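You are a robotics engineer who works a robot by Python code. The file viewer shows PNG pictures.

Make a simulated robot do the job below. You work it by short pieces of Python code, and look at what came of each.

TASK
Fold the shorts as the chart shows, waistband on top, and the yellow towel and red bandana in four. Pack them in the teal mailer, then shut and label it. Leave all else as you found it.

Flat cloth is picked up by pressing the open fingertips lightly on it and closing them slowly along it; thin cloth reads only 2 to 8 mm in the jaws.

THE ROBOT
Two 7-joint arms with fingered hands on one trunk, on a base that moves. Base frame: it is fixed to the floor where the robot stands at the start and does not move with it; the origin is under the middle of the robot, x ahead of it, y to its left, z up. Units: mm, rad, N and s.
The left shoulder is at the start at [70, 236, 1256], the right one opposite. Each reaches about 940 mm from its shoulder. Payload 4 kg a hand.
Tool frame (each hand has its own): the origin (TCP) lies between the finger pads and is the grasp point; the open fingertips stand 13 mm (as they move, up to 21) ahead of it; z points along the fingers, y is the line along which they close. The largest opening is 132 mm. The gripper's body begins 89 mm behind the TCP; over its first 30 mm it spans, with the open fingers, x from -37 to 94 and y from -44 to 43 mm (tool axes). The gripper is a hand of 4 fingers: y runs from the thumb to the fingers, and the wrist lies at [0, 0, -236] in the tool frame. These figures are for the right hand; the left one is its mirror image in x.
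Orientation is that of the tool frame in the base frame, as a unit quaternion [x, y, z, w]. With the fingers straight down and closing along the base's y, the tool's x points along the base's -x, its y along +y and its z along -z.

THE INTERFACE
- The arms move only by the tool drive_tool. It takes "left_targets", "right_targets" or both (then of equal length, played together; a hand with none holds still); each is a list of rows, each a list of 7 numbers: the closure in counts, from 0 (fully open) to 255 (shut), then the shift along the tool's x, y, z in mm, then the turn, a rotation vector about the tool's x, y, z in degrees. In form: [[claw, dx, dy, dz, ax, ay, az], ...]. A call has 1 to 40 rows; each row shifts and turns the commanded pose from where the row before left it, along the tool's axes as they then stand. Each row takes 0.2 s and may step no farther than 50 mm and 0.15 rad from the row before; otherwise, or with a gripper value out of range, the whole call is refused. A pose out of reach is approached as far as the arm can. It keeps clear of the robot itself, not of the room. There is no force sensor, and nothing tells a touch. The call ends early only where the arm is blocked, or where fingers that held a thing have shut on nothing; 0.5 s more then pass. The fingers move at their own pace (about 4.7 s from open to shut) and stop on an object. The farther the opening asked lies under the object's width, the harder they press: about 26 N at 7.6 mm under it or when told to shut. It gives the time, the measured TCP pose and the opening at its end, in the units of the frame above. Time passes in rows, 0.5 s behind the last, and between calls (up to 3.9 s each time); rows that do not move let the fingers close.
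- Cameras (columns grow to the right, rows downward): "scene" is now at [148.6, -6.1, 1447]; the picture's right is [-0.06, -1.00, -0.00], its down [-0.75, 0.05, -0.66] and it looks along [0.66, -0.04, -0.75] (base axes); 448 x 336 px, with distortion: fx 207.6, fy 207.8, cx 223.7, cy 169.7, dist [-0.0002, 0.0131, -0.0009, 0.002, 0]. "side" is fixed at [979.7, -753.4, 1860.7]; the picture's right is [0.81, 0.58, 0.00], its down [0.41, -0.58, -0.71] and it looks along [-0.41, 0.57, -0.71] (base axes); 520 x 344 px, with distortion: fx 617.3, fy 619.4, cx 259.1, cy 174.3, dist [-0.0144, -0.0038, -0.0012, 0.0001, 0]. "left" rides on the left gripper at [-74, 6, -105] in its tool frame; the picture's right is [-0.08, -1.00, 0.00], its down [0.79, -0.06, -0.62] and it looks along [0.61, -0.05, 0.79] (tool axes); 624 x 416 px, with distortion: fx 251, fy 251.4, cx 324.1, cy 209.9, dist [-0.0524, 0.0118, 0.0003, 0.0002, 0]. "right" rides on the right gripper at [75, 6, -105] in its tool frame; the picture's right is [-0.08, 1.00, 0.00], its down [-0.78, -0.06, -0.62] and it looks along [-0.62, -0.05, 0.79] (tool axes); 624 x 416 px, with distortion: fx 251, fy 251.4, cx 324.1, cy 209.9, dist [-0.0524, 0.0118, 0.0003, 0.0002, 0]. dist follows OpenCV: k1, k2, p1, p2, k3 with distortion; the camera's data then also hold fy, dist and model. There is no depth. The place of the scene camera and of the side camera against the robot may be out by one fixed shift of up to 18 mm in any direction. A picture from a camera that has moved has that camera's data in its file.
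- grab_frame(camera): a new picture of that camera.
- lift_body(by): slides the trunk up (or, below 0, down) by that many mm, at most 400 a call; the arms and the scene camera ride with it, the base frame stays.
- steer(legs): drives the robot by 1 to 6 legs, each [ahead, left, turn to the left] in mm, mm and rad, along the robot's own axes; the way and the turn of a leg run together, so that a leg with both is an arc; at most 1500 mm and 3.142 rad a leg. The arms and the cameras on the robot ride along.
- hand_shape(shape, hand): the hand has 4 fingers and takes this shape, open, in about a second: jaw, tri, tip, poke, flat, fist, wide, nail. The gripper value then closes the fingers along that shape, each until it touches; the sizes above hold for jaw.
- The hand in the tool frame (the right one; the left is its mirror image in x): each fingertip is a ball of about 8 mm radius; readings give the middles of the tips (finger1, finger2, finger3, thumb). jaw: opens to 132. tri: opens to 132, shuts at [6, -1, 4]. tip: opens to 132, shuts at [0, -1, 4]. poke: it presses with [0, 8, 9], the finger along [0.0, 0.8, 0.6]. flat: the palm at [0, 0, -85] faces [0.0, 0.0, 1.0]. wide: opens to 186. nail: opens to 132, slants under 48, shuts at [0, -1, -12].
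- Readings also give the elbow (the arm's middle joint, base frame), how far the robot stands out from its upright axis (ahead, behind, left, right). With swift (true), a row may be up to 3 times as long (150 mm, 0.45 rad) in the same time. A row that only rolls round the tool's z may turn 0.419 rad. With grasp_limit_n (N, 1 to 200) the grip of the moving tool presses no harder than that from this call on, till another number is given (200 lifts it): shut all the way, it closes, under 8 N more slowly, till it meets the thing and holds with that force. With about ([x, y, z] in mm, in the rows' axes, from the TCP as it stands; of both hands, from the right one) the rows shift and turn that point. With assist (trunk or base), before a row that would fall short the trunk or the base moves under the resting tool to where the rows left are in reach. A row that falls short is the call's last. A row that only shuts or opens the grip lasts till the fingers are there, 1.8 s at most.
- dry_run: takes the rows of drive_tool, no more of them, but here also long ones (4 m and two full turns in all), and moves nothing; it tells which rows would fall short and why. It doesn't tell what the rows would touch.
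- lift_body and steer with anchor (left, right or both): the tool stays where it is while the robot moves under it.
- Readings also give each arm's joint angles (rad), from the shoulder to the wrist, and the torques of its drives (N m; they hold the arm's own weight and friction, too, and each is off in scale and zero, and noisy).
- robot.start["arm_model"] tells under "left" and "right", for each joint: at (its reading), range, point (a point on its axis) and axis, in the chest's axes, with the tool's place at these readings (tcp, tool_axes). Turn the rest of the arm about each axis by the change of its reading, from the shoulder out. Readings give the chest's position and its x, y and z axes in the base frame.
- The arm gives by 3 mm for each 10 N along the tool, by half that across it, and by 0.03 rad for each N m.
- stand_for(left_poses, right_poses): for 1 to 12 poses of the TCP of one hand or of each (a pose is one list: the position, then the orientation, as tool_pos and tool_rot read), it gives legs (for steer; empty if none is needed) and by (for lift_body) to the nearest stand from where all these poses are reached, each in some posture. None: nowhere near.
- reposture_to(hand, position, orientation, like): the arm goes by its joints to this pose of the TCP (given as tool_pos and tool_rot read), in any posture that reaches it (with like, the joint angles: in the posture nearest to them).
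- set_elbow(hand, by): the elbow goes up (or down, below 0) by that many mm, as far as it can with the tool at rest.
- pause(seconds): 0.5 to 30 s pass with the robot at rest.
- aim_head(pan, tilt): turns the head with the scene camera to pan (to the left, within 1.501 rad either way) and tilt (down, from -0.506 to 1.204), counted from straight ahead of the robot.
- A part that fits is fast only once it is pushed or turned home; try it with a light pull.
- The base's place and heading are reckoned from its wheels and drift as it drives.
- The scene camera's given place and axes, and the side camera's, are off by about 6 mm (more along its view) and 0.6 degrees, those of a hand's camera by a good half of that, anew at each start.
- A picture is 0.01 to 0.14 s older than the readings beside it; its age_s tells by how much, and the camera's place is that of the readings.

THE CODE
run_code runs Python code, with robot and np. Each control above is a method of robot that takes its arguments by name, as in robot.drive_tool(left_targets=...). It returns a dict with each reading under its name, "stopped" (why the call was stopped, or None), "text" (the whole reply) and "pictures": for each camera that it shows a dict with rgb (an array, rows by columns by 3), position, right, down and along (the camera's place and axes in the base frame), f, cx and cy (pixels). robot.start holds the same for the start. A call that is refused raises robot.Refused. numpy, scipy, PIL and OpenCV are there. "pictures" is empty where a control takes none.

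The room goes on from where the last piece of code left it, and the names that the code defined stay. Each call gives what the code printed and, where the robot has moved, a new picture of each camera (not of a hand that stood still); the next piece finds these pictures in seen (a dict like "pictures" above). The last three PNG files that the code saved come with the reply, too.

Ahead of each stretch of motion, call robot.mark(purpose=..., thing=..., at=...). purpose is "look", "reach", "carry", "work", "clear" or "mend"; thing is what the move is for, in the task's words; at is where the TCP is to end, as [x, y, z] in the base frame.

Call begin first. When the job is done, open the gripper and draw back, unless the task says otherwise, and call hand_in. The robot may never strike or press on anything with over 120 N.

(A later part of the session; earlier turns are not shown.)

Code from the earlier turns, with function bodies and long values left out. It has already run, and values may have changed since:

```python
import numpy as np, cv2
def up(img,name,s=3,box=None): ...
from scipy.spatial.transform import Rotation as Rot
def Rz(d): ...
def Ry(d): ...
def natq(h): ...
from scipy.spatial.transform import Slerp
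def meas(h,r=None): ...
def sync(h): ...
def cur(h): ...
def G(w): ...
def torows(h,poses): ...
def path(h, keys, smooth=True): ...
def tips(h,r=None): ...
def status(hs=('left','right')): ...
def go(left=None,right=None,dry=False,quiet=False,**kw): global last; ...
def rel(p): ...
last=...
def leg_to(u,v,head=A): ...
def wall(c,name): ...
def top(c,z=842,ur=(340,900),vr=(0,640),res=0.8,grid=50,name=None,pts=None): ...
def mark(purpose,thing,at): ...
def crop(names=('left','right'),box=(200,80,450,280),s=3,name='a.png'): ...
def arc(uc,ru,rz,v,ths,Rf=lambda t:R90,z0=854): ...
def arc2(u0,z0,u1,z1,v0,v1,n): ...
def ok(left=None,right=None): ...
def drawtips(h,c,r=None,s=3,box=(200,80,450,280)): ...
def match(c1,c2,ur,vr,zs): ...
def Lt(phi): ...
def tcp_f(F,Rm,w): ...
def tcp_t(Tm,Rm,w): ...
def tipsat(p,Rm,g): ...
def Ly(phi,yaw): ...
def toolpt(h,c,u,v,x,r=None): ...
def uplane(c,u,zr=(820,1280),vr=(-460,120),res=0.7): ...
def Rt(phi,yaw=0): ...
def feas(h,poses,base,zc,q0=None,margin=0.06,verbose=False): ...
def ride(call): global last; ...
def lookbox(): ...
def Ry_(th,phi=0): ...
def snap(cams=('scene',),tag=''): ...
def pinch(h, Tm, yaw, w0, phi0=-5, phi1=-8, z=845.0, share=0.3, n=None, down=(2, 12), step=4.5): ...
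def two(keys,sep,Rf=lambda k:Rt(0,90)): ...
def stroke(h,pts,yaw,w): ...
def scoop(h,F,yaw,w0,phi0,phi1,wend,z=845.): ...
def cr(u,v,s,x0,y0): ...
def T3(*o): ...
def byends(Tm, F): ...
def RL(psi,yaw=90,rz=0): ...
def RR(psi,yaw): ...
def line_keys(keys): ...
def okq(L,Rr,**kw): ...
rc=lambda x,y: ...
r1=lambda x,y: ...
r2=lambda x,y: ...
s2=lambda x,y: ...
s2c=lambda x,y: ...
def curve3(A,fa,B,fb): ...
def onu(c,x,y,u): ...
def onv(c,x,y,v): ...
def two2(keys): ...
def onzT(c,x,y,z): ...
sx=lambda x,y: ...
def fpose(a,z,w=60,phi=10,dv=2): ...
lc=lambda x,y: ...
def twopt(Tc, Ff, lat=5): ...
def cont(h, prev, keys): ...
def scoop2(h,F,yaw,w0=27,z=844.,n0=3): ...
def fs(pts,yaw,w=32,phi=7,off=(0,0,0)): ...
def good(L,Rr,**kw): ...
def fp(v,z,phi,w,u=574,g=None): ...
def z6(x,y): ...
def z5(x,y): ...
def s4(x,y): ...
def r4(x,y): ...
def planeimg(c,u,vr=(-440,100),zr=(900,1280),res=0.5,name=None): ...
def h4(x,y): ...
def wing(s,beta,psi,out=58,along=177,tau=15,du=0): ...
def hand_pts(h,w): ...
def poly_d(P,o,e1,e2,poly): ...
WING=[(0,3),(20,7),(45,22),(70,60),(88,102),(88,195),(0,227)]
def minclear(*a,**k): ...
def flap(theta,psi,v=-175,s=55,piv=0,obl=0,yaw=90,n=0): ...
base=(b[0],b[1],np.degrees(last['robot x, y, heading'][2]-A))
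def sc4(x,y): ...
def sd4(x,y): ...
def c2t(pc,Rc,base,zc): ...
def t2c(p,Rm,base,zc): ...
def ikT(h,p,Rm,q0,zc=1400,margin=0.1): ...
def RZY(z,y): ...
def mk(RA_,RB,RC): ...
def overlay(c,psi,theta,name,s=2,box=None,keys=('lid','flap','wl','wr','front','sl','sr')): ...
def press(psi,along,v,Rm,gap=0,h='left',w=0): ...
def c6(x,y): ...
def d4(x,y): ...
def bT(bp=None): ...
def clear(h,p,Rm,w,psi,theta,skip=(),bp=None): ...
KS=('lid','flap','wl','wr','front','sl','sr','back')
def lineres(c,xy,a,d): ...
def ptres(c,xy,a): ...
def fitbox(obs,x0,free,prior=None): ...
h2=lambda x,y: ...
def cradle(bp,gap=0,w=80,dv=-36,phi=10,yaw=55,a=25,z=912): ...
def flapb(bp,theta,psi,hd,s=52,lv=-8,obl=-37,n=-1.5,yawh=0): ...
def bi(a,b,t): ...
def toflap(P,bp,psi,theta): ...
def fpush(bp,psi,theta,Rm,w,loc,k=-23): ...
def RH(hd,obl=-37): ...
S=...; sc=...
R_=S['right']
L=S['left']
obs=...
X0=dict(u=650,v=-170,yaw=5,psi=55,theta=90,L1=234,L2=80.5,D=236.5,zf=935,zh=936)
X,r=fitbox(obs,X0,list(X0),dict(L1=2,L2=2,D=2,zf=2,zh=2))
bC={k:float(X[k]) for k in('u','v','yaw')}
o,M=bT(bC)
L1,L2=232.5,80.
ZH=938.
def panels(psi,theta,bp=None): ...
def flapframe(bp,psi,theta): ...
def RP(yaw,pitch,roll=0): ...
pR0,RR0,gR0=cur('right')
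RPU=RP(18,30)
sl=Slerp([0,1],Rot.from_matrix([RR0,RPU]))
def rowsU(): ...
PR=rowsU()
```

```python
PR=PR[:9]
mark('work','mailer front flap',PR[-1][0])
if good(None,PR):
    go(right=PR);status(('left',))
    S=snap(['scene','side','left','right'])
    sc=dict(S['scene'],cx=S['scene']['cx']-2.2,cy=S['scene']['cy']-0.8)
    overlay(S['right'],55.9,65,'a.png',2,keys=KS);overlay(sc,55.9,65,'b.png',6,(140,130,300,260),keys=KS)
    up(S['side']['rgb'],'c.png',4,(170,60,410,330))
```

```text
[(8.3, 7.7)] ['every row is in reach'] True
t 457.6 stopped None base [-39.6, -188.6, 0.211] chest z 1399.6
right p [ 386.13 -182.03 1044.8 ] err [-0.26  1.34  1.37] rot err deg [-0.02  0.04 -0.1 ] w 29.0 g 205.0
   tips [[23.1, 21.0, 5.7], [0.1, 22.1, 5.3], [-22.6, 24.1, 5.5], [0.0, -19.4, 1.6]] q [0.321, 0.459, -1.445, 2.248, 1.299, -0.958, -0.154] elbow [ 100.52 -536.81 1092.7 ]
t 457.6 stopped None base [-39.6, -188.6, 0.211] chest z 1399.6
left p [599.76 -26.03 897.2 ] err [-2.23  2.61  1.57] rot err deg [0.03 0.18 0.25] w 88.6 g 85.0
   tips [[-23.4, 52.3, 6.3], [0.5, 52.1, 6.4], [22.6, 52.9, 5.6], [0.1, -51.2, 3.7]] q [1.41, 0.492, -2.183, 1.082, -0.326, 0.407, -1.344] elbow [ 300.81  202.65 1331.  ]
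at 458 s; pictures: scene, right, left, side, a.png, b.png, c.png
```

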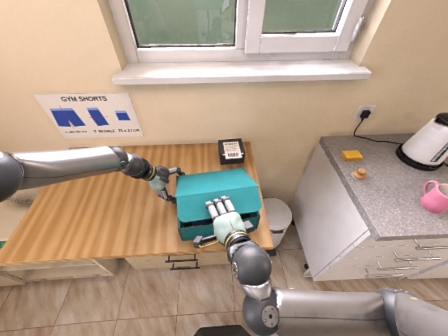

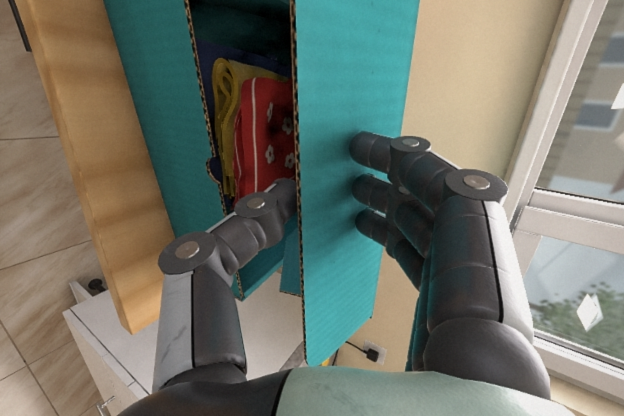

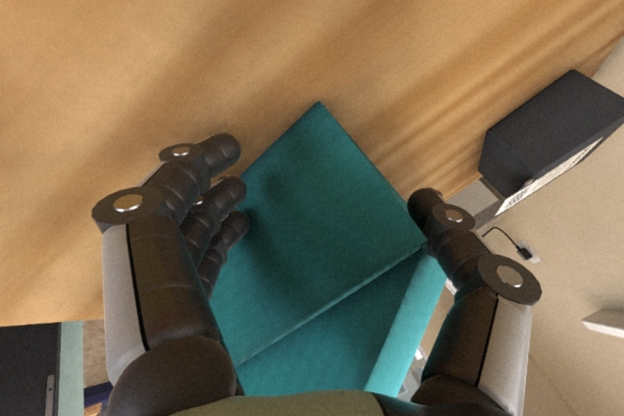

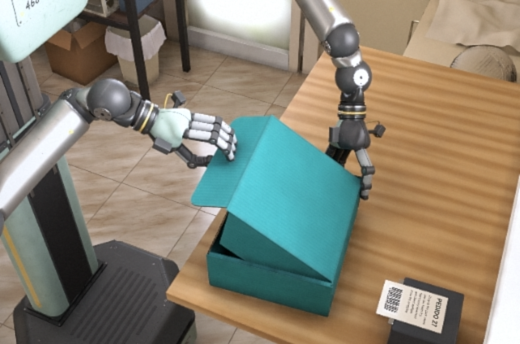

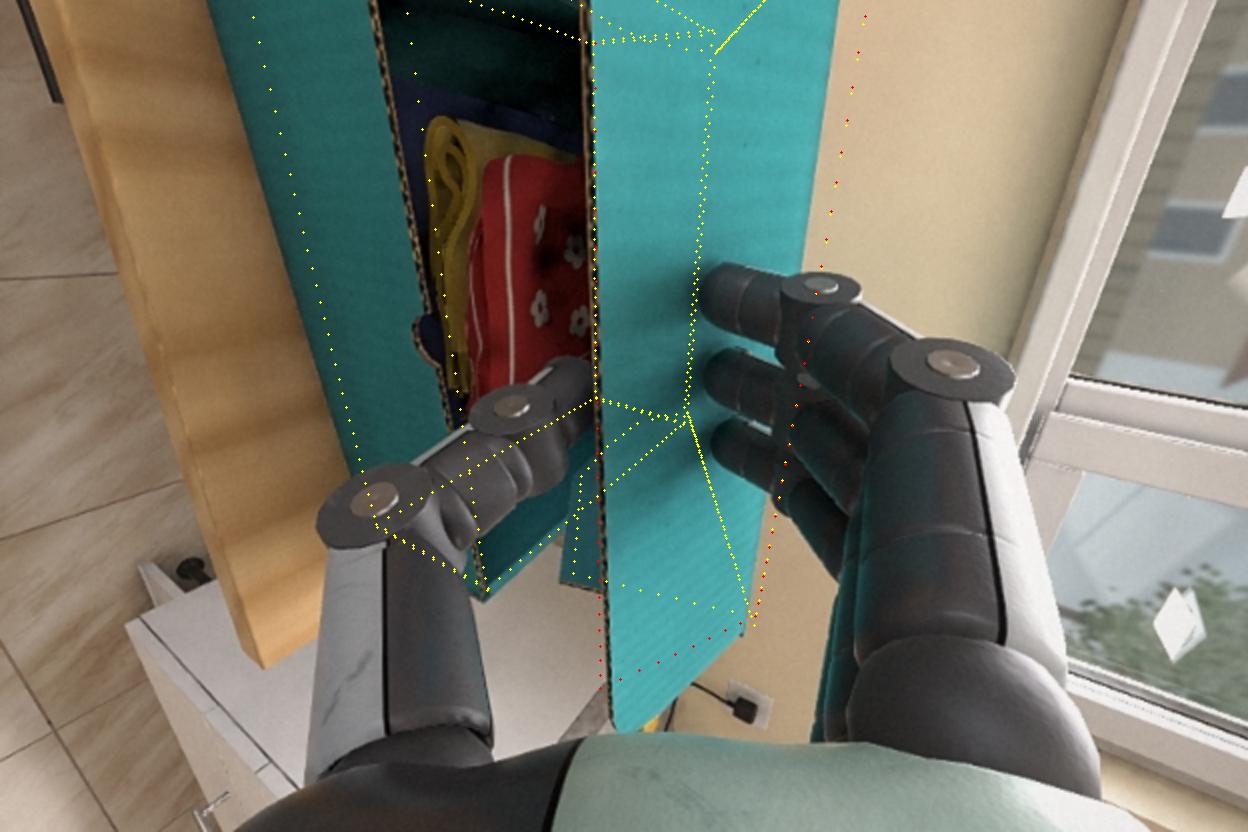

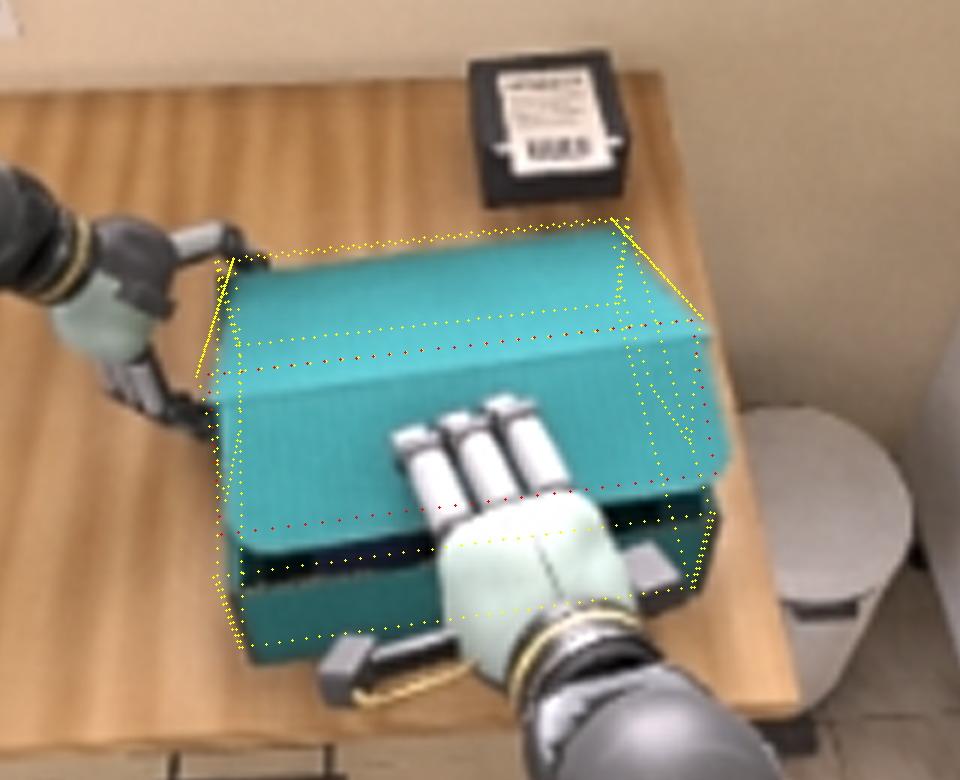

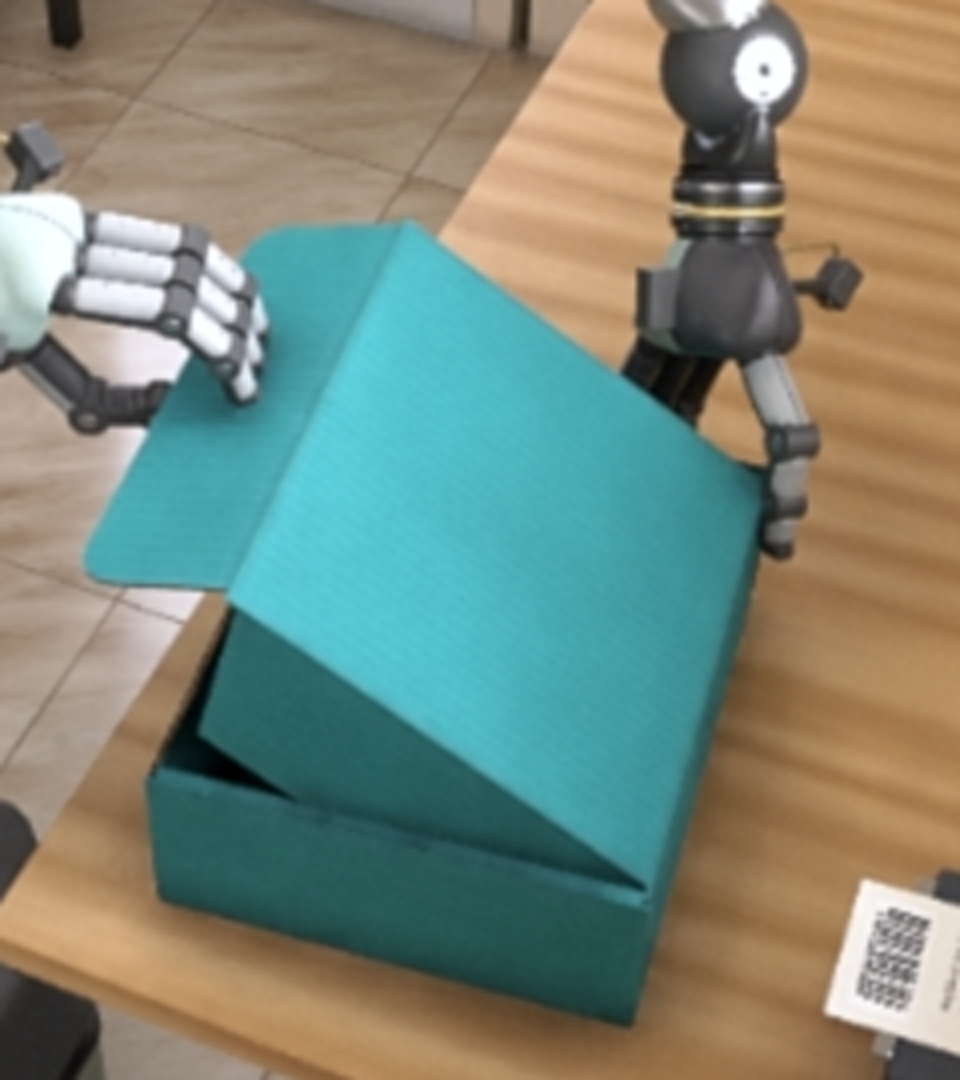

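```python
R_=S['right'];L=S['left']
obs=[(R_,'edge',h2(584,0),1),(R_,'edge',h2(610,700),1),(R_,'crease',h2(835,10),.7),(R_,'crease',h2(742,632),.7,-132.5),(R_,'front',h2(374,0),1),(R_,'front',h2(482,598),1,-145.5),(R_,'fbot',h2(207,0),1),(R_,'fbot',h2(347,465),1),
     (L,'hinge',(427,241),.7,145.5),
     (sc,'crease',c6(214,402),.5,132.5),(sc,'crease',c6(711,333),.5,-132.5),(sc,'edge',c6(265,555),.5),(sc,'edge',c6(700,487),.5),(sc,'front',c6(250,588),.5),(sc,'front',c6(718,517),.5,-145.5),(sc,'hinge',c6(220,272),.5,145.5),(sc,'hinge',c6(625,226),.5,-145.5),(sc,'fbot',c6(252,664),.5,145.5)]
X0=dict(u=642,v=-170,yaw=5,psi=56,theta=50,L1=233,L2=80,D=236,zf=935,zh=937)
X,r=fitbox(obs,X0,list(X0),dict(L1=2,L2=2,D=2,zf=2,zh=2));print({k:float(v) for k,v in X.items()},r)
bD={k:float(X[k]) for k in('u','v','yaw')}
print(toflap(tips('right'),bD,X['psi'],X['theta']))
o,M=bT(bD);print((tips('left')-o)@M)
print(last['right_joint torques'],last['left_joint torques'])
```

```text
{'u': 642.1, 'v': -165.2, 'yaw': 6.5, 'psi': 57.3, 'theta': 49.2, 'L1': 231.2, 'L2': 80.3, 'D': 236.5, 'zf': 933.9, 'zh': 938.7} [ 0.9 -0.9  0.3 -0.9 -0.8 -0.5 -0.2 -0.8 -1.2  0.7  2.1  0.8 -0.9  0.4 -2.5 -0.1  2.   0.4  0.3 -0.2  0.3  0.3 -0.1 -1.2 -0.7 -1.7  0.  -0.2  2.4  0.4  1.7
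 -1.1  1.7 -1.   1.1 -0.2 -0.9  0.2  0.2 -0.6  0.8]
[[ 10.9  38.   48.9]
 [ 10.6  15.4  44.1]
 [ 10.6  -6.6  38.2]
 [-15.4  10.6  76.2]]
[[-45.58 183.23 860.61]
 [-62.12 167.42 867.52]
 [-78.24 153.8  874.19]
 [  9.98 113.46 918.21]]
[7.68, -1.31, 4.03, 6.64, -0.09, 0.58, -0.05] [31.33, -1.13, 7.11, 0.29, 0.35, 0.3, -0.13]
at 458 s; pictures: none, as the robot has not moved
```

```python
L1,L2,ZH=231.5,80.3,938.5
pR0,RR0,gR0=cur('right')
print(toflap(pR0+RR0@np.array([0,7+13,4.5]),bD,57.3,49.2))
RPU=RP(16,34);sl=Slerp([0,1],Rot.from_matrix([RR0,RPU]))
def bl(f): return dict(u=bD['u']+7*f,v=bD['v'],yaw=bD['yaw']+0.5*f)
KEY=[ # psi,theta,n,v,s,load,rot
(57.3,49.2,14,18,47,0,0.1),(57.3,46,14.5,26,54,0,0.2),(57.3,44,13.5,38,61,0,0.3),(57.3,45,10.5,45,63,0,0.4),
(57.3,52,8.5,46,62,.2,.5),(57.5,60,8,46,61,.4,.6),(58,68,7.5,46,60,.6,.7),(58.5,76,7,46,59,.75,.8),(59,84,6.5,46,58,.9,.9),(60,91,6.5,46,57,1,1),(61,97,6.5,46,56,1,1),(62.5,102,6.5,46,55,1,1),(64,105,6.5,46,54,1,1)]
PR=[]
for ps_,th,n,v,s,f,r in KEY:
    Rm=sl(r).as_matrix();p=fpush(bl(f),ps_,th,Rm,26,(n,v,s),k=0);PR.append((p,Rm,gR0))
    c=clear('right',p,Rm,26,ps_,th,bp=bl(f),skip=[('flap',['ftip','f'])]);print(p.round(0),c['flap'],c['front'],c['lid'])
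PR2=[(fpush(bl(1),ps_,th,RPU,26,(6.5,46,s),k=0),RPU,gR0) for ps_,th,s in[(67,106,53.5),(70,106,53),(73,105,52.5),(75,104,52)]]
for (p,Rm,g),(ps_,th) in zip(PR2,[(67,106),(70,106),(73,105),(75,104)]): print(p.round(0),clear('right',p,Rm,26,ps_,th,bp=bl(1))['front'])
good(None,PR+PR2)
```

```text
[ 8.7 13.7 47.2]
[ 384. -179. 1049.] (4.5, 't') (87.8, 'ttip') (34.1, 'ftip')
[ 377. -172. 1050.] (6.3, 'ttip') (91.9, 'ttip') (41.1, 'ftip')
[ 369. -161. 1050.] (10.3, 'ttip') (94.4, 'ttip') (47.7, 'ftip')
[ 366. -154. 1046.] (13.7, 'ttip') (91.3, 'ttip') (49.1, 'ftip')
[ 370. -153. 1037.] (13.6, 'ttip') (82.1, 'ttip') (48.0, 'ftip')
[ 374. -153. 1027.] (12.2, 'ttip') (72.8, 'ttip') (46.7, 'f')
[ 379. -153. 1018.] (11.2, 'ttip') (62.7, 'ttip') (43.9, 'f')
[ 385. -153. 1009.] (10.7, 'ttip') (52.8, 'ttip') (39.9, 'f')
[ 392. -153. 1001.] (11.0, 'ttip') (43.4, 'ttip') (36.2, 'f')
[ 397. -152.  993.] (12.3, 'ttip') (34.6, 'ttip') (32.6, 'f')
[ 401. -152.  987.] (13.8, 'ttip') (27.0, 'ttip') (28.7, 'f')
[ 405. -151.  980.] (15.8, 'ttip') (19.2, 'ttip') (24.6, 'f')
[ 406. -151.  974.] (17.3, 'ttip') (13.5, 'ttip') (21.1, 'f')
[ 405. -151.  963.] (6.9, 'ttip')
[ 403. -151.  951.] (7.0, 'ttip')
[ 401. -152.  940.] (9.0, 'ttip')
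[ 400. -152.  932.] (2.7, 'ftip')
[(13.8, 0.4)] ['every row is in reach'] True
at 458 s; pictures: scene, side
```

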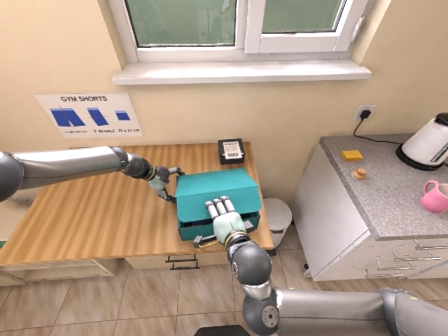

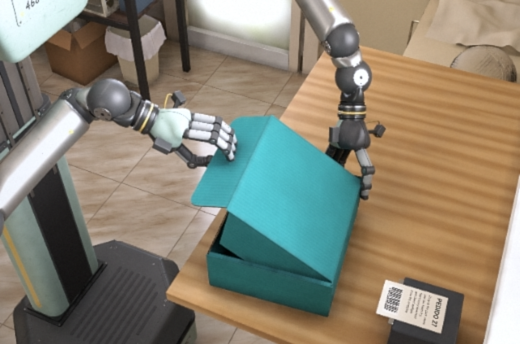

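```python
mark('work','mailer front flap',PR[-1][0])
go(right=PR);status(('left',))
S=snap(['scene','side','left','right'])
sc=dict(S['scene'],cx=S['scene']['cx']-2.2,cy=S['scene']['cy']-0.8);BP=bl(1)
overlay(S['right'],64,105,'a.png',2,keys=('flap','front'));overlay(sc,64,105,'b.png',6,(140,130,300,260),keys=('flap','front','back'))
up(S['side']['rgb'],'c.png',4,(170,60,410,330))
```

```text
t 460.7 stopped None base [-39.6, -188.6, 0.211] chest z 1399.5
right p [ 404.18 -149.94  975.9 ] err [-1.9   1.1   1.75] rot err deg [-0.06 -0.22 -0.31] w 26.5 g 205.0
   tips [[23.5, 20.7, 6.1], [-0.7, 21.2, 5.2], [-23.2, 21.2, 5.0], [-0.1, -21.8, 3.1]] q [0.096, 0.291, -1.173, 2.007, 0.977, -0.867, -0.065] elbow [  37.84 -482.85 1060.9 ]
t 460.7 stopped None base [-39.6, -188.6, 0.211] chest z 1399.5
left p [600.76 -25.12 897.3 ] err [-1.22  3.52  1.67] rot err deg [0.1  0.26 0.41] w 89.3 g 85.0
   tips [[-23.4, 52.3, 6.3], [0.5, 52.1, 6.4], [22.8, 52.7, 6.1], [0.2, -54.2, 4.5]] q [1.408, 0.49, -2.183, 1.075, -0.326, 0.41, -1.342] elbow [ 300.81  202.65 1331.  ]
at 461 s; pictures: scene, right, side, a.png, b.png, c.png
```

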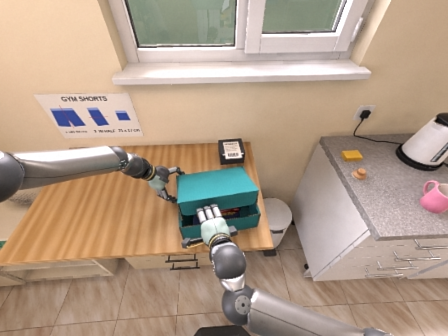

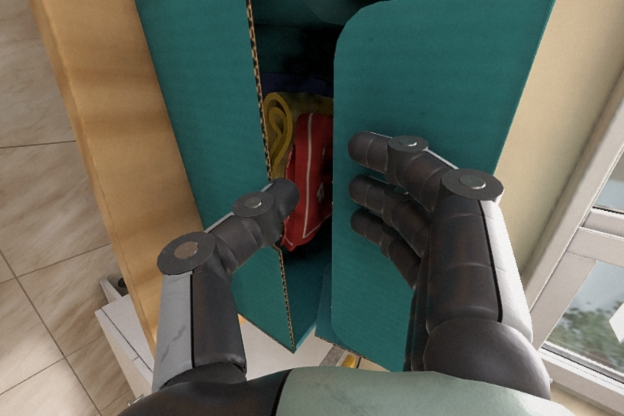

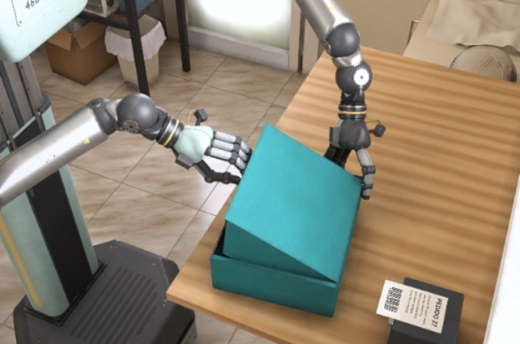

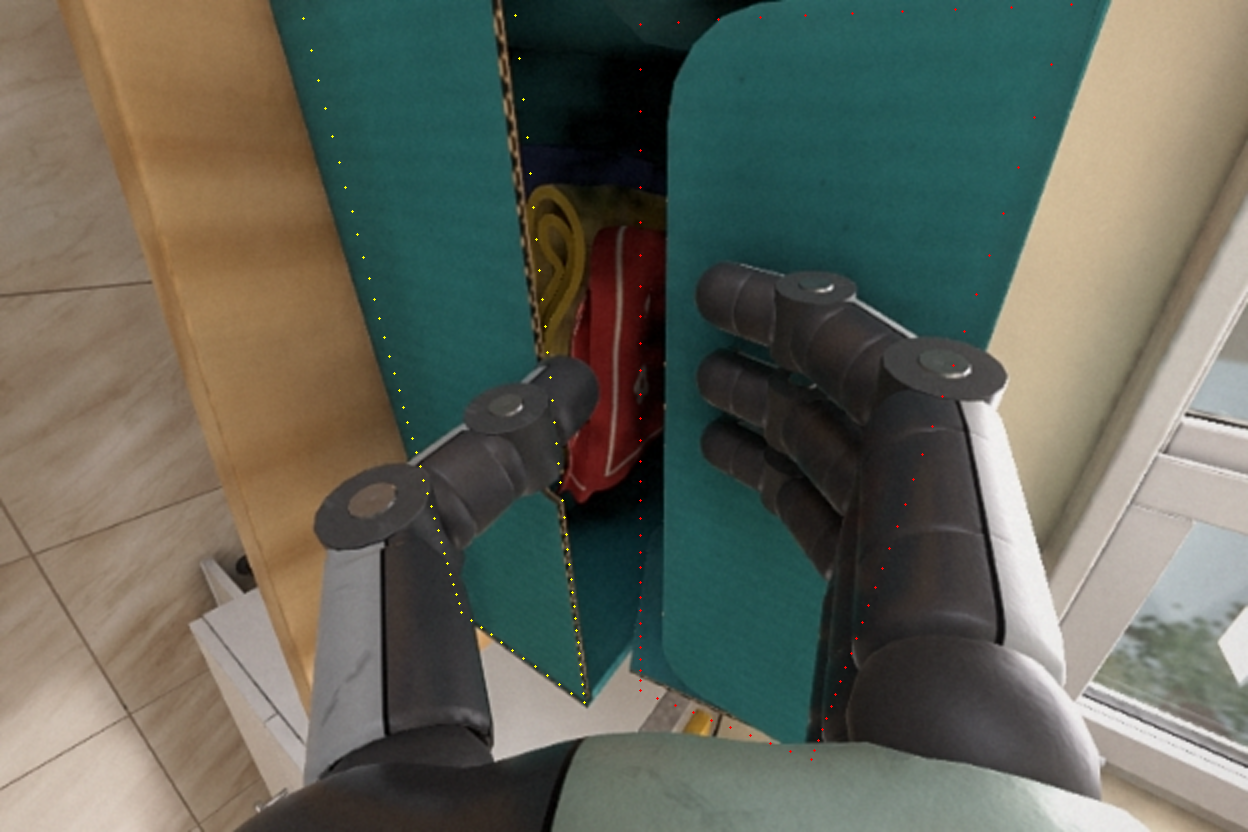

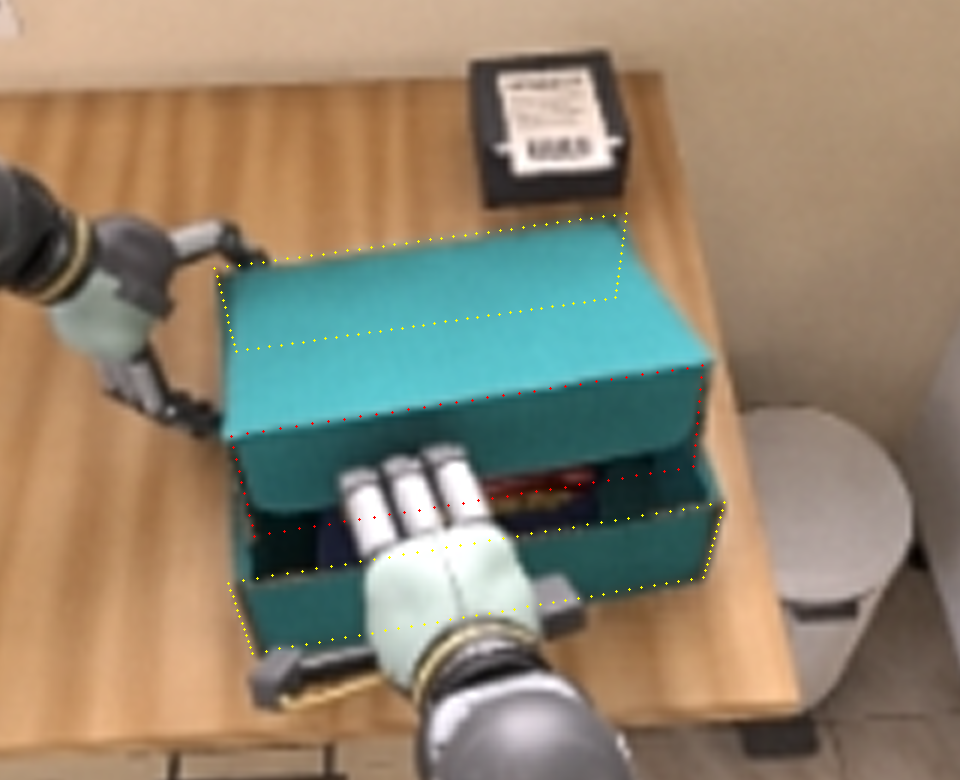

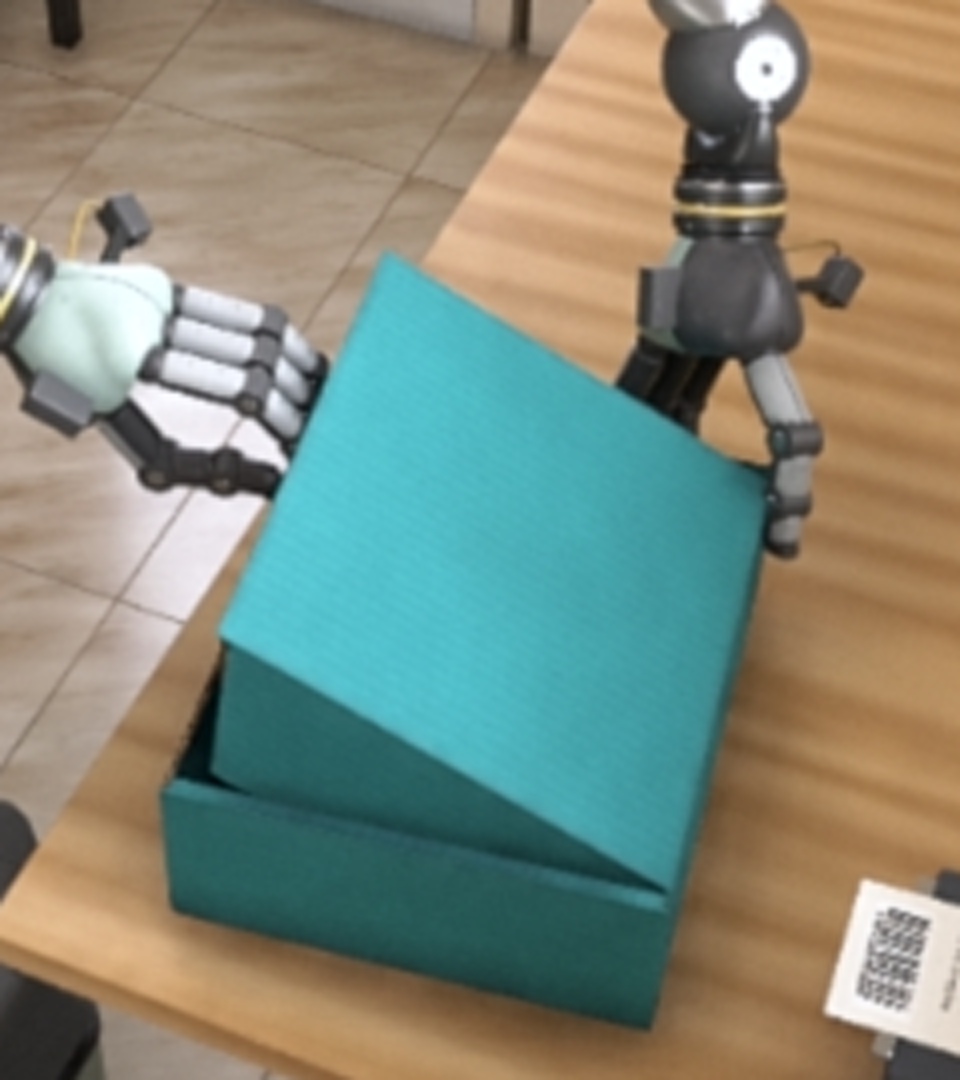

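```python
R_=S['right']
obs=[(R_,'edge',h2(668,140),1),(R_,'edge',h2(662,630),1),(R_,'crease',h2(1103,5),.5),(R_,'crease',h2(990,335),.5),(R_,'front',h2(498,0),1),(R_,'front',h2(587,706),1,-145.5),(R_,'fbot',h2(271,0),1),(R_,'fbot',h2(403,455),1),
     (sc,'crease',c6(223,437),.5,132.5),(sc,'crease',c6(714,358),.5,-132.5),(sc,'edge',c6(285,516),.5),(sc,'edge',c6(660,451),.5),(sc,'front',c6(255,581),.5),(sc,'front',c6(722,502),.5,-145.5),(sc,'hinge',c6(219,271),.5,145.5),(sc,'hinge',c6(622,218),.5,-145.5),(sc,'fbot',c6(258,654),.5,145.5)]
X0=dict(u=647,v=-165,yaw=7,psi=63,theta=110,L1=232,L2=80,D=236,zf=934.5,zh=938)
X,r=fitbox(obs,X0,list(X0),dict(L1=2,L2=2,D=2,zf=2,zh=2));print({k:float(v) for k,v in X.items()},r)
bE={k:float(X[k]) for k in('u','v','yaw')}
print(toflap(tips('right'),bE,X['psi'],X['theta']))
print('tip radius',np.sqrt(X['L1']**2+X['L2']**2+2*X['L1']*X['L2']*np.cos(np.radians(X['theta']))))
o,M=bT(bE);print((tips('right')-o)@M)
```

```text
{'u': 645.6, 'v': -164.0, 'yaw': 7.8, 'psi': 62.3, 'theta': 114.1, 'L1': 232.0, 'L2': 79.9, 'D': 235.4, 'zf': 936.0, 'zh': 936.4} [ 0.6 -0.6  0.  -0.3  0.5 -1.1 -0.4 -0.4  1.3  1.8 -0.   0.5  0.1  0.  -0.6  0.2  0.2 -0.2 -1.4 -0.6 -1.7  0.1 -0.8  2.2 -0.2  0.9 -0.9  1.  -2.5  0.6 -1.
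  0.  -0.  -0.3  0.7 -0.8]
[[15.5 72.3 57.5]
 [12.7 48.2 56.4]
 [ 9.8 25.9 56.1]
 [36.  45.2 92.5]]
tip radius 212.29632555464704
[[-224.09   72.28  989.66]
 [-221.23   48.24  990.63]
 [-218.3    25.93  990.78]
 [-246.72   45.24  956.06]]
at 461 s; pictures: none, as the robot has not moved
```

```python
BP=bE;o,M=bT(bE);pR0,RR0,gR0=cur('right')
f2=RR0@np.array([0,20.5,5]);c=(pR0+f2-o)@M-[0,0,936.4];r0=np.hypot(c[0],c[2]);a0=np.degrees(np.arctan2(c[2],-c[0]));print(r0,a0)
PR=[]
for da,dr in [(1.5,2),(3.7,4),(6,5.5),(8.2,6.5),(10,7.5),(11.3,8.5)]:
    a=np.radians(a0-da);q=np.array([-(r0+dr)*np.cos(a),c[1],936.4+(r0+dr)*np.sin(a)])
    PR.append((o+M@q-f2,RR0,gR0));print(q.round(1),clear('right',PR[-1][0]+[-1.9,1.1,1.7],RR0,26,62.3+da,110,bp=bE)['front'])
mark('work','mailer lid',PR[-1][0])
if good(None,PR):
    go(right=PR)
    S=snap(['scene','side','right'])
    sc=dict(S['scene'],cx=S['scene']['cx']-2.2,cy=S['scene']['cy']-0.8)
    up(S['right']['rgb'],'a.png',2);up(sc['rgb'],'b.png',6,(140,130,300,260))
    up(S['side']['rgb'],'c.png',4,(170,100,410,330))
```

```text
226.14698174045697 13.280522134031868
[-223.3   47.6  983. ] (11.3, 'ttip')
[-226.9   47.6  974.7] (9.9, 'ttip')
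[-229.8   47.6  965.8] (11.5, 'ttip')
[-231.7   47.6  957. ] (13.5, 'ttip')
[-233.3   47.6  949.8] (7.4, 'ftip')
[-234.5   47.6  944.5] (2.1, 'ftip')
[(9.4, 0.0)] ['every row is in reach'] True
t 462.9 stopped None base [-39.6, -188.6, 0.211] chest z 1399.6
right p [ 391.43 -152.28  932.1 ] err [-0.38  0.72  1.79] rot err deg [ 0.15 -0.07 -0.  ] w 26.1 g 205.0
   tips [[23.5, 20.7, 6.1], [-0.7, 21.2, 5.2], [-22.8, 20.8, 6.4], [-0.1, -21.8, 3.1]] q [0.051, 0.323, -1.178, 1.925, 0.888, -0.766, 0.061] elbow [  22.72 -493.07 1062.  ]
at 463 s; pictures: scene, right, side, a.png, b.png, c.png
```

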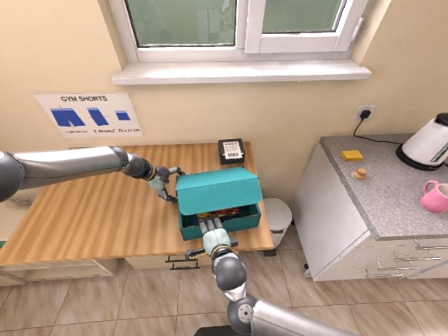

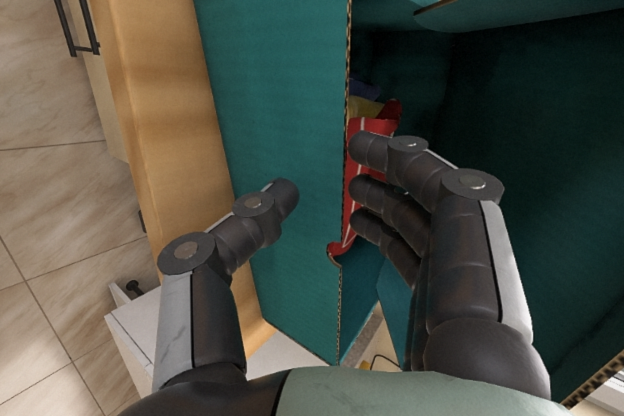

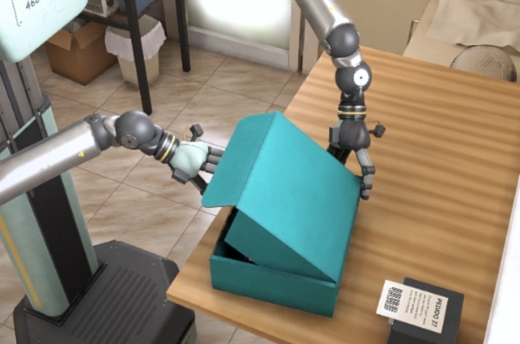

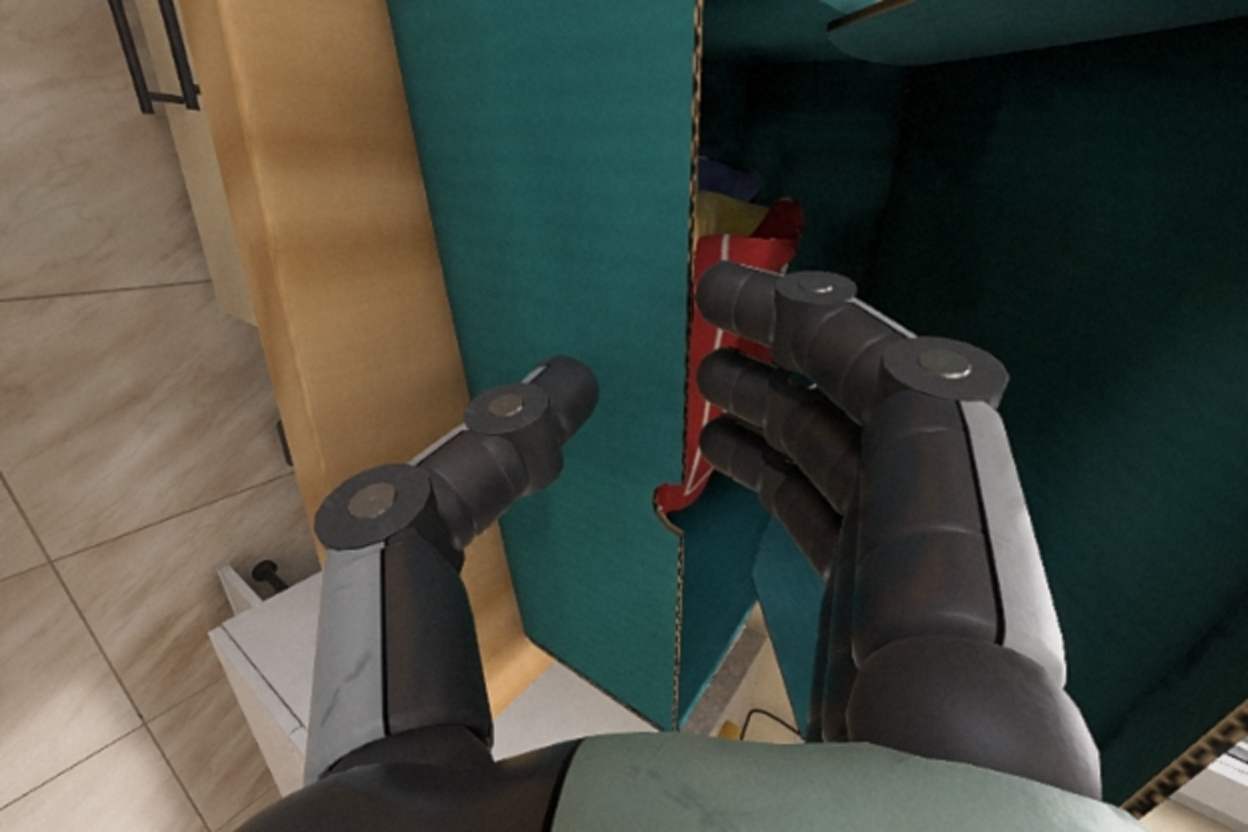

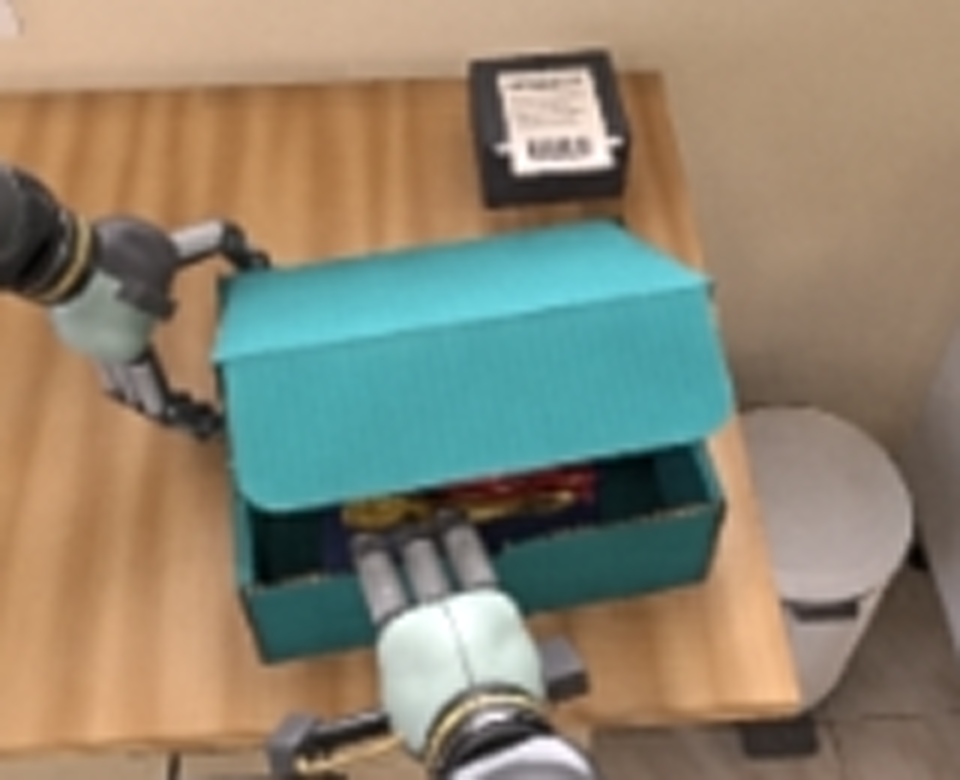

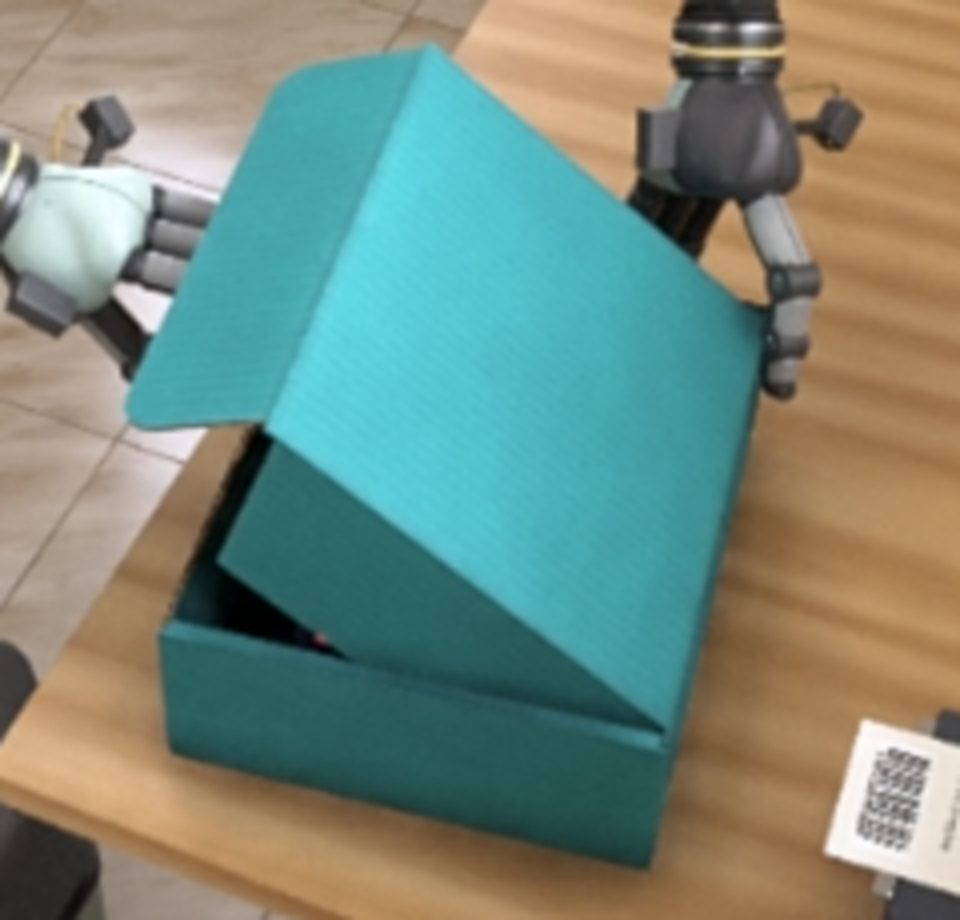

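```python
R_=S['right']
obs=[(R_,'edge',h2(1135,808),.7),(R_,'edge',h2(1245,715),.7),(R_,'front',h2(699,0),1),(R_,'front',h2(676,728),1,-145.5),(R_,'fbot',h2(386,0),1),(R_,'fbot',h2(526,636),1,-145.5),
     (sc,'crease',c6(213,361),.5,132.5),(sc,'crease',c6(715,279),.5,-132.5),(sc,'edge',c6(285,514),.5),(sc,'edge',c6(695,441),.5),(sc,'front',c6(255,587),.5),(sc,'front',c6(724,504),.5,-145.5),(sc,'hinge',c6(219,278),.5,145.5),(sc,'hinge',c6(624,219),.5,-145.5),(sc,'fbot',c6(264,662),.5,145.5)]
X0=dict(u=643,v=-165,yaw=8,psi=51,theta=63,L1=232,L2=80,D=235.5,zf=935,zh=937)
X,r=fitbox(obs,X0,list(X0),dict(L1=1,L2=1,D=1,zf=1,zh=1));print({k:float(v) for k,v in X.items()},r)
bF={k:float(X[k]) for k in('u','v','yaw')};BP=bF;L1,L2,ZH=232.,80.,937.
status();o,M=bT(bF);print((tips('left')-o)@M)
```

```text
{'u': 644.7, 'v': -162.4, 'yaw': 8.6, 'psi': 51.6, 'theta': 59.1, 'L1': 232.2, 'L2': 80.4, 'D': 234.3, 'zf': 935.1, 'zh': 936.1} [-0.2  0.1 -0.1 -2.9 -1.7 -0.2  2.6  0.4 -1.2  2.2 -0.6  1.  -0.2 -0.2  0.6 -0.3  0.2  0.6 -0.8  0.8 -1.6  0.8 -0.   2.9  0.7  1.6  0.8  1.3 -1.   1.5 -0.2
  0.2  0.4 -1.2  0.1 -0.9]
t 462.9 stopped None base [-39.6, -188.6, 0.211] chest z 1399.6
left p [600.17 -26.01 896.6 ] err [-1.82  2.62  0.97] rot err deg [0.02 0.15 0.16] w 88.4 g 85.0
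   tips [[-23.4, 52.3, 6.3], [0.5, 52.1, 6.4], [22.8, 52.7, 6.1], [0.6, -52.3, 3.0]] q [1.41, 0.49, -2.185, 1.079, -0.326, 0.407, -1.344] elbow [ 300.81  202.65 1331.  ]
right p [ 391.43 -152.28  932.1 ] err [-0.38  0.72  1.79] rot err deg [ 0.15 -0.07 -0.  ] w 26.1 g 205.0
   tips [[23.5, 20.7, 6.1], [-0.7, 21.2, 5.2], [-22.8, 20.8, 6.4], [-0.1, -21.8, 3.1]] q [0.051, 0.323, -1.178, 1.925, 0.888, -0.766, 0.061] elbow [  22.72 -493.07 1062.  ]
[[-41.33 182.37 859.99]
 [-58.47 167.2  866.89]
 [-75.04 153.71 873.29]
 [ 11.78 109.98 918.88]]
at 463 s; pictures: none, as the robot has not moved
```

```python
from scipy.optimize import brentq
bG=dict(u=bF['u']+2,v=bF['v'],yaw=bF['yaw'])
def corner(bp,psi,theta,w,n,v,s,gap,yawh=16,pitch=None):
    H,F=flapframe(bp,psi,theta);o,M=bT(bp);nl=M@Ry(-psi)@np.array([1.,0,0]);el=M@Ry(-psi)@np.array([0,0,1.])
    def pose(pt):
        Rm=RP(yawh,pt);return H+F@np.array([n,v,s])-Rm@np.array([0,-8.5-w/2,3.]),Rm
    def g(pt):
        p,Rm=pose(pt);return min((p+Rm@np.array([k,7.5+w/2,5])-H)@nl for k in(-23,0,23))-9.5-gap
    pt=pitch if pitch is not None else brentq(g,20,110)
    p,Rm=pose(pt);return p,Rm,pt,g(pt)+gap,-(p+Rm@np.array([0,7.5+w/2,5])-H)@el
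W=58
for ps_,th,n,s,gap,pt in [(51.6,59,14,52,0,60),(52,66,8,51,0,60),(54,78,7,50,0,60),(57,90,6,48,0,60),(60,100,5,46,0,None),(63,107,5,45,-2,None),(70,107,5,45,-3,None),(77,103,5,44,-3,None)]:
    p,Rm,pt,gp,a=corner(bG,ps_,th,W,n,40,s,gap,pitch=pt)
    c=clear('right',p,Rm,W,ps_,th,bp=bG,skip=[('flap',['ttip']),('lid',['ftip'])])
    print(ps_,th,p.round(0),'pitch',round(pt),'gap',round(gp),'behind',round(a),{k:v for k,v in c.items() if v[0]<12},feas('right',[(p,Rm)],base,1400))
```

```text
51.6 59 [ 438. -150. 1097.] pitch 60 gap 19 behind -10 {'flap': (8.3, 't')} (np.float64(0.0), array([ 0.56,  0.17, -1.01,  2.05,  0.7 , -1.89,  0.12]))
52 66 [ 441. -149. 1084.] pitch 60 gap 13 behind 1 {'flap': (3.1, 't')} (np.float64(0.0), array([ 0.53,  0.16, -1.01,  2.03,  0.72, -1.85,  0.09]))
54 78 [ 444. -149. 1066.] pitch 60 gap 8 behind 14 {'flap': (3.3, 't')} (np.float64(0.0), array([ 0.5 ,  0.16, -1.01,  2.  ,  0.73, -1.8 ,  0.07]))
57 90 [ 447. -148. 1048.] pitch 60 gap 6 behind 29 {'flap': (3.1, 't')} (np.float64(0.0), array([ 0.46,  0.15, -0.99,  1.96,  0.75, -1.74,  0.03]))
60 100 [ 454. -147. 1029.] pitch 68 gap 0 behind 49 {'lid': (7.2, 'f'), 'flap': (2.5, 't')} (np.float64(0.0), array([ 0.46,  0.06, -0.9 ,  1.84,  0.73, -1.82, -0.05]))
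63 107 [ 456. -146. 1015.] pitch 69 gap -2 behind 59 {'lid': (5.3, 'f'), 'flap': (2.3, 't')} (np.float64(0.0), array([ 0.44,  0.04, -0.88,  1.79,  0.72, -1.8 , -0.08]))
70 107 [ 449. -148.  991.] pitch 64 gap -3 behind 60 {'lid': (4.3, 'f'), 'flap': (2.3, 't')} (np.float64(0.0), array([ 0.35,  0.08, -0.92,  1.84,  0.75, -1.64, -0.08]))
77 103 [ 441. -149.  968.] pitch 58 gap -3 behind 58 {'lid': (4.4, 'f'), 'flap': (2.4, 't'), 'front': (0.5, 'ttip')} (np.float64(0.0), array([ 0.25,  0.12, -0.93,  1.87,  0.76, -1.45, -0.08]))
at 463 s; pictures: none, as the robot has not moved
```

```python
pR0,RR0,gR0=cur('right')
SEQ=[(51.6,59,12,53,54),(51.8,63,9,52.5,54),(52,68,8,52,54),(53,75,7.5,51,55),(54.5,82,7,50,56),(56,89,6.5,49,58),(58,95,6,48,61),(60,100,5.5,47,None),(62,104,5,46,None),(64,107,5,45,None)]
def seqrows(SEQ,gaps):
    out=[];gi=iter(gaps)
    for ps_,th,n,s,pt in SEQ:
        p,Rm,pt,gp,a=corner(bG,ps_,th,W,n,40,s,0 if pt else next(gi),pitch=pt);out.append((p,Rm,G(W)))
    return out
PF=seqrows(SEQ,[2,-1,-3]);print([r[0].round(0).tolist() for r in PF])
for p1,p2,p3 in [(34,38,48),(30,30,42),(40,50,55),(45,60,62)]:
    PA=path('right',[(3,(360,-158,958),RP(16,p1),G(26)),(4,(345,-160,1050),RP(16,p2),G(36)),(3,(368,-156,1108),RP(16,p3),G(50)),(3,PF[0][0]+[-8,0,10],PF[0][1],G(W))])
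    print(p1,p2,p3,[minclear('right',p,Rm,132*(1-g/255),51.6,59)[1][0] for p,Rm,g in PA]);good(None,PA+PF)
```

```text
[[435.0, -150.0, 1098.0], [437.0, -150.0, 1091.0], [439.0, -150.0, 1085.0], [441.0, -149.0, 1075.0], [443.0, -149.0, 1064.0], [447.0, -148.0, 1053.0], [449.0, -148.0, 1041.0], [452.0, -147.0, 1030.0], [455.0, -147.0, 1020.0], [455.0, -146.0, 1011.0]]
34 38 48 [7.9, 22.1, 35.0, 24.2, 14.5, 8.3, 12.5, 31.0, 41.2, 39.3, 30.0, 20.9, 13.2]
[(26.5, 3.7)] ["right hand would fall short: row 7, 8, 9, 10 (row 7: the arm would meet the robot's body; short by 24.0 mm and 0.017 rad; another posture of the arm reaches the last pose; with assist the robot looks for a place from which the row"] False
30 30 42 [8.4, 23.1, 37.5, 28.5, 17.2, 10.5, 16.1, 34.4, 37.6, 35.7, 27.5, 19.7, 13.2]
[(26.5, 4.0)] ["right hand would fall short: row 7, 8, 9, 10, 11, 12 (row 7: the arm would meet the robot's body; short by 6.0 mm and 0.0 rad; another posture of the arm reaches the last pose; with assist the robot looks for a place from which th"] False
40 50 55 [7.2, 20.6, 32.2, 18.8, 9.4, 4.4, 7.1, 25.9, 44.5, 43.5, 32.9, 22.3, 13.2]
[(26.5, 3.7)] ["right hand would fall short: row 6, 7, 8, 9, 10 (row 6: the arm would meet the robot's body; short by 12.0 mm and 0.017 rad; another posture of the arm reaches the last pose; with assist the robot looks for a place from which the "] False
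45 60 62 [6.6, 19.4, 29.9, 15.5, 4.2, -0.7, 3.3, 21.4, 40.1, 46.0, 35.8, 23.8, 13.2]
[(26.5, 3.8)] ["right hand would fall short: row 5, 6, 7, 8, 9, 10 (row 5: the arm would meet the robot's body; short by 15.0 mm and 0.035 rad; another posture of the arm reaches the last pose; with assist the robot looks for a place from which t"] False
at 463 s; pictures: scene, side
```

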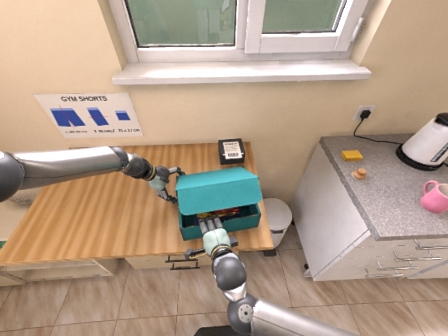

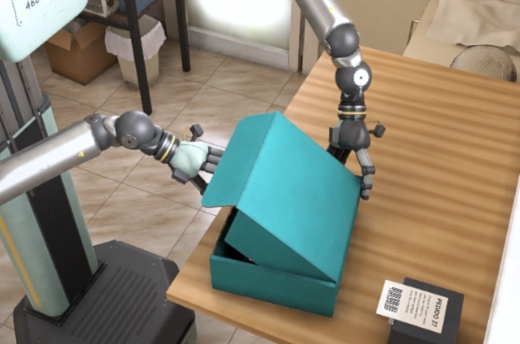

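```python
for (y1,p1),(y2,p2),(y3,p3) in [((18,28),(22,16),(22,26)),((20,28),(30,18),(28,30)),((18,26),(18,10),(18,22))]:
    PA=path('right',[(3,(364,-158,958),RP(y1,p1),G(26)),(4,(352,-160,1050),RP(y2,p2),G(34)),(3,(378,-156,1106),RP(y3,p3),G(48)),(4,PF[0][0]+[-4,0,7],RP(16,52),G(W))])
    print(p1,p2,p3,[minclear('right',p,Rm,132*(1-g/255),51.6,59)[1][0] for p,Rm,g in PA]);good(None,PA+PF)
```

```text
28 16 26 [7.9, 21.7, 36.1, 27.8, 15.0, 5.6, 15.6, 25.3, 19.6, 18.0, 14.6, 12.4, 10.2, 7.7]
[(26.4, 6.7)] ["right hand would fall short: row 10, 11, 12, 13, 14 (row 10: the arm would meet the robot's body; short by 15.0 mm and 0.052 rad; another posture of the arm reaches the last pose; with assist the robot looks for a place from which"] False
28 18 30 [7.8, 21.5, 35.6, 26.1, 13.2, 3.4, 13.4, 26.2, 21.1, 19.8, 15.9, 13.4, 10.7, 7.7]
[(26.4, 6.3)] ["right hand would fall short: row 12, 13, 14, 15 (row 12: the arm would meet the robot's body; short by 11.0 mm and 0.087 rad; another posture of the arm reaches the last pose; with assist the robot looks for a place from which the"] False
26 10 22 [8.2, 22.2, 36.9, 30.6, 17.5, 8.1, 19.0, 22.9, 17.3, 16.2, 13.3, 11.4, 9.6, 7.7]
[(26.4, 7.5)] ["right hand would fall short: row 10, 11, 12, 13, 14 (row 10: the arm would meet the robot's body; short by 12.0 mm and 0.052 rad; another posture of the arm reaches the last pose; with assist the robot looks for a place from which"] False
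at 463 s; pictures: scene, side
```

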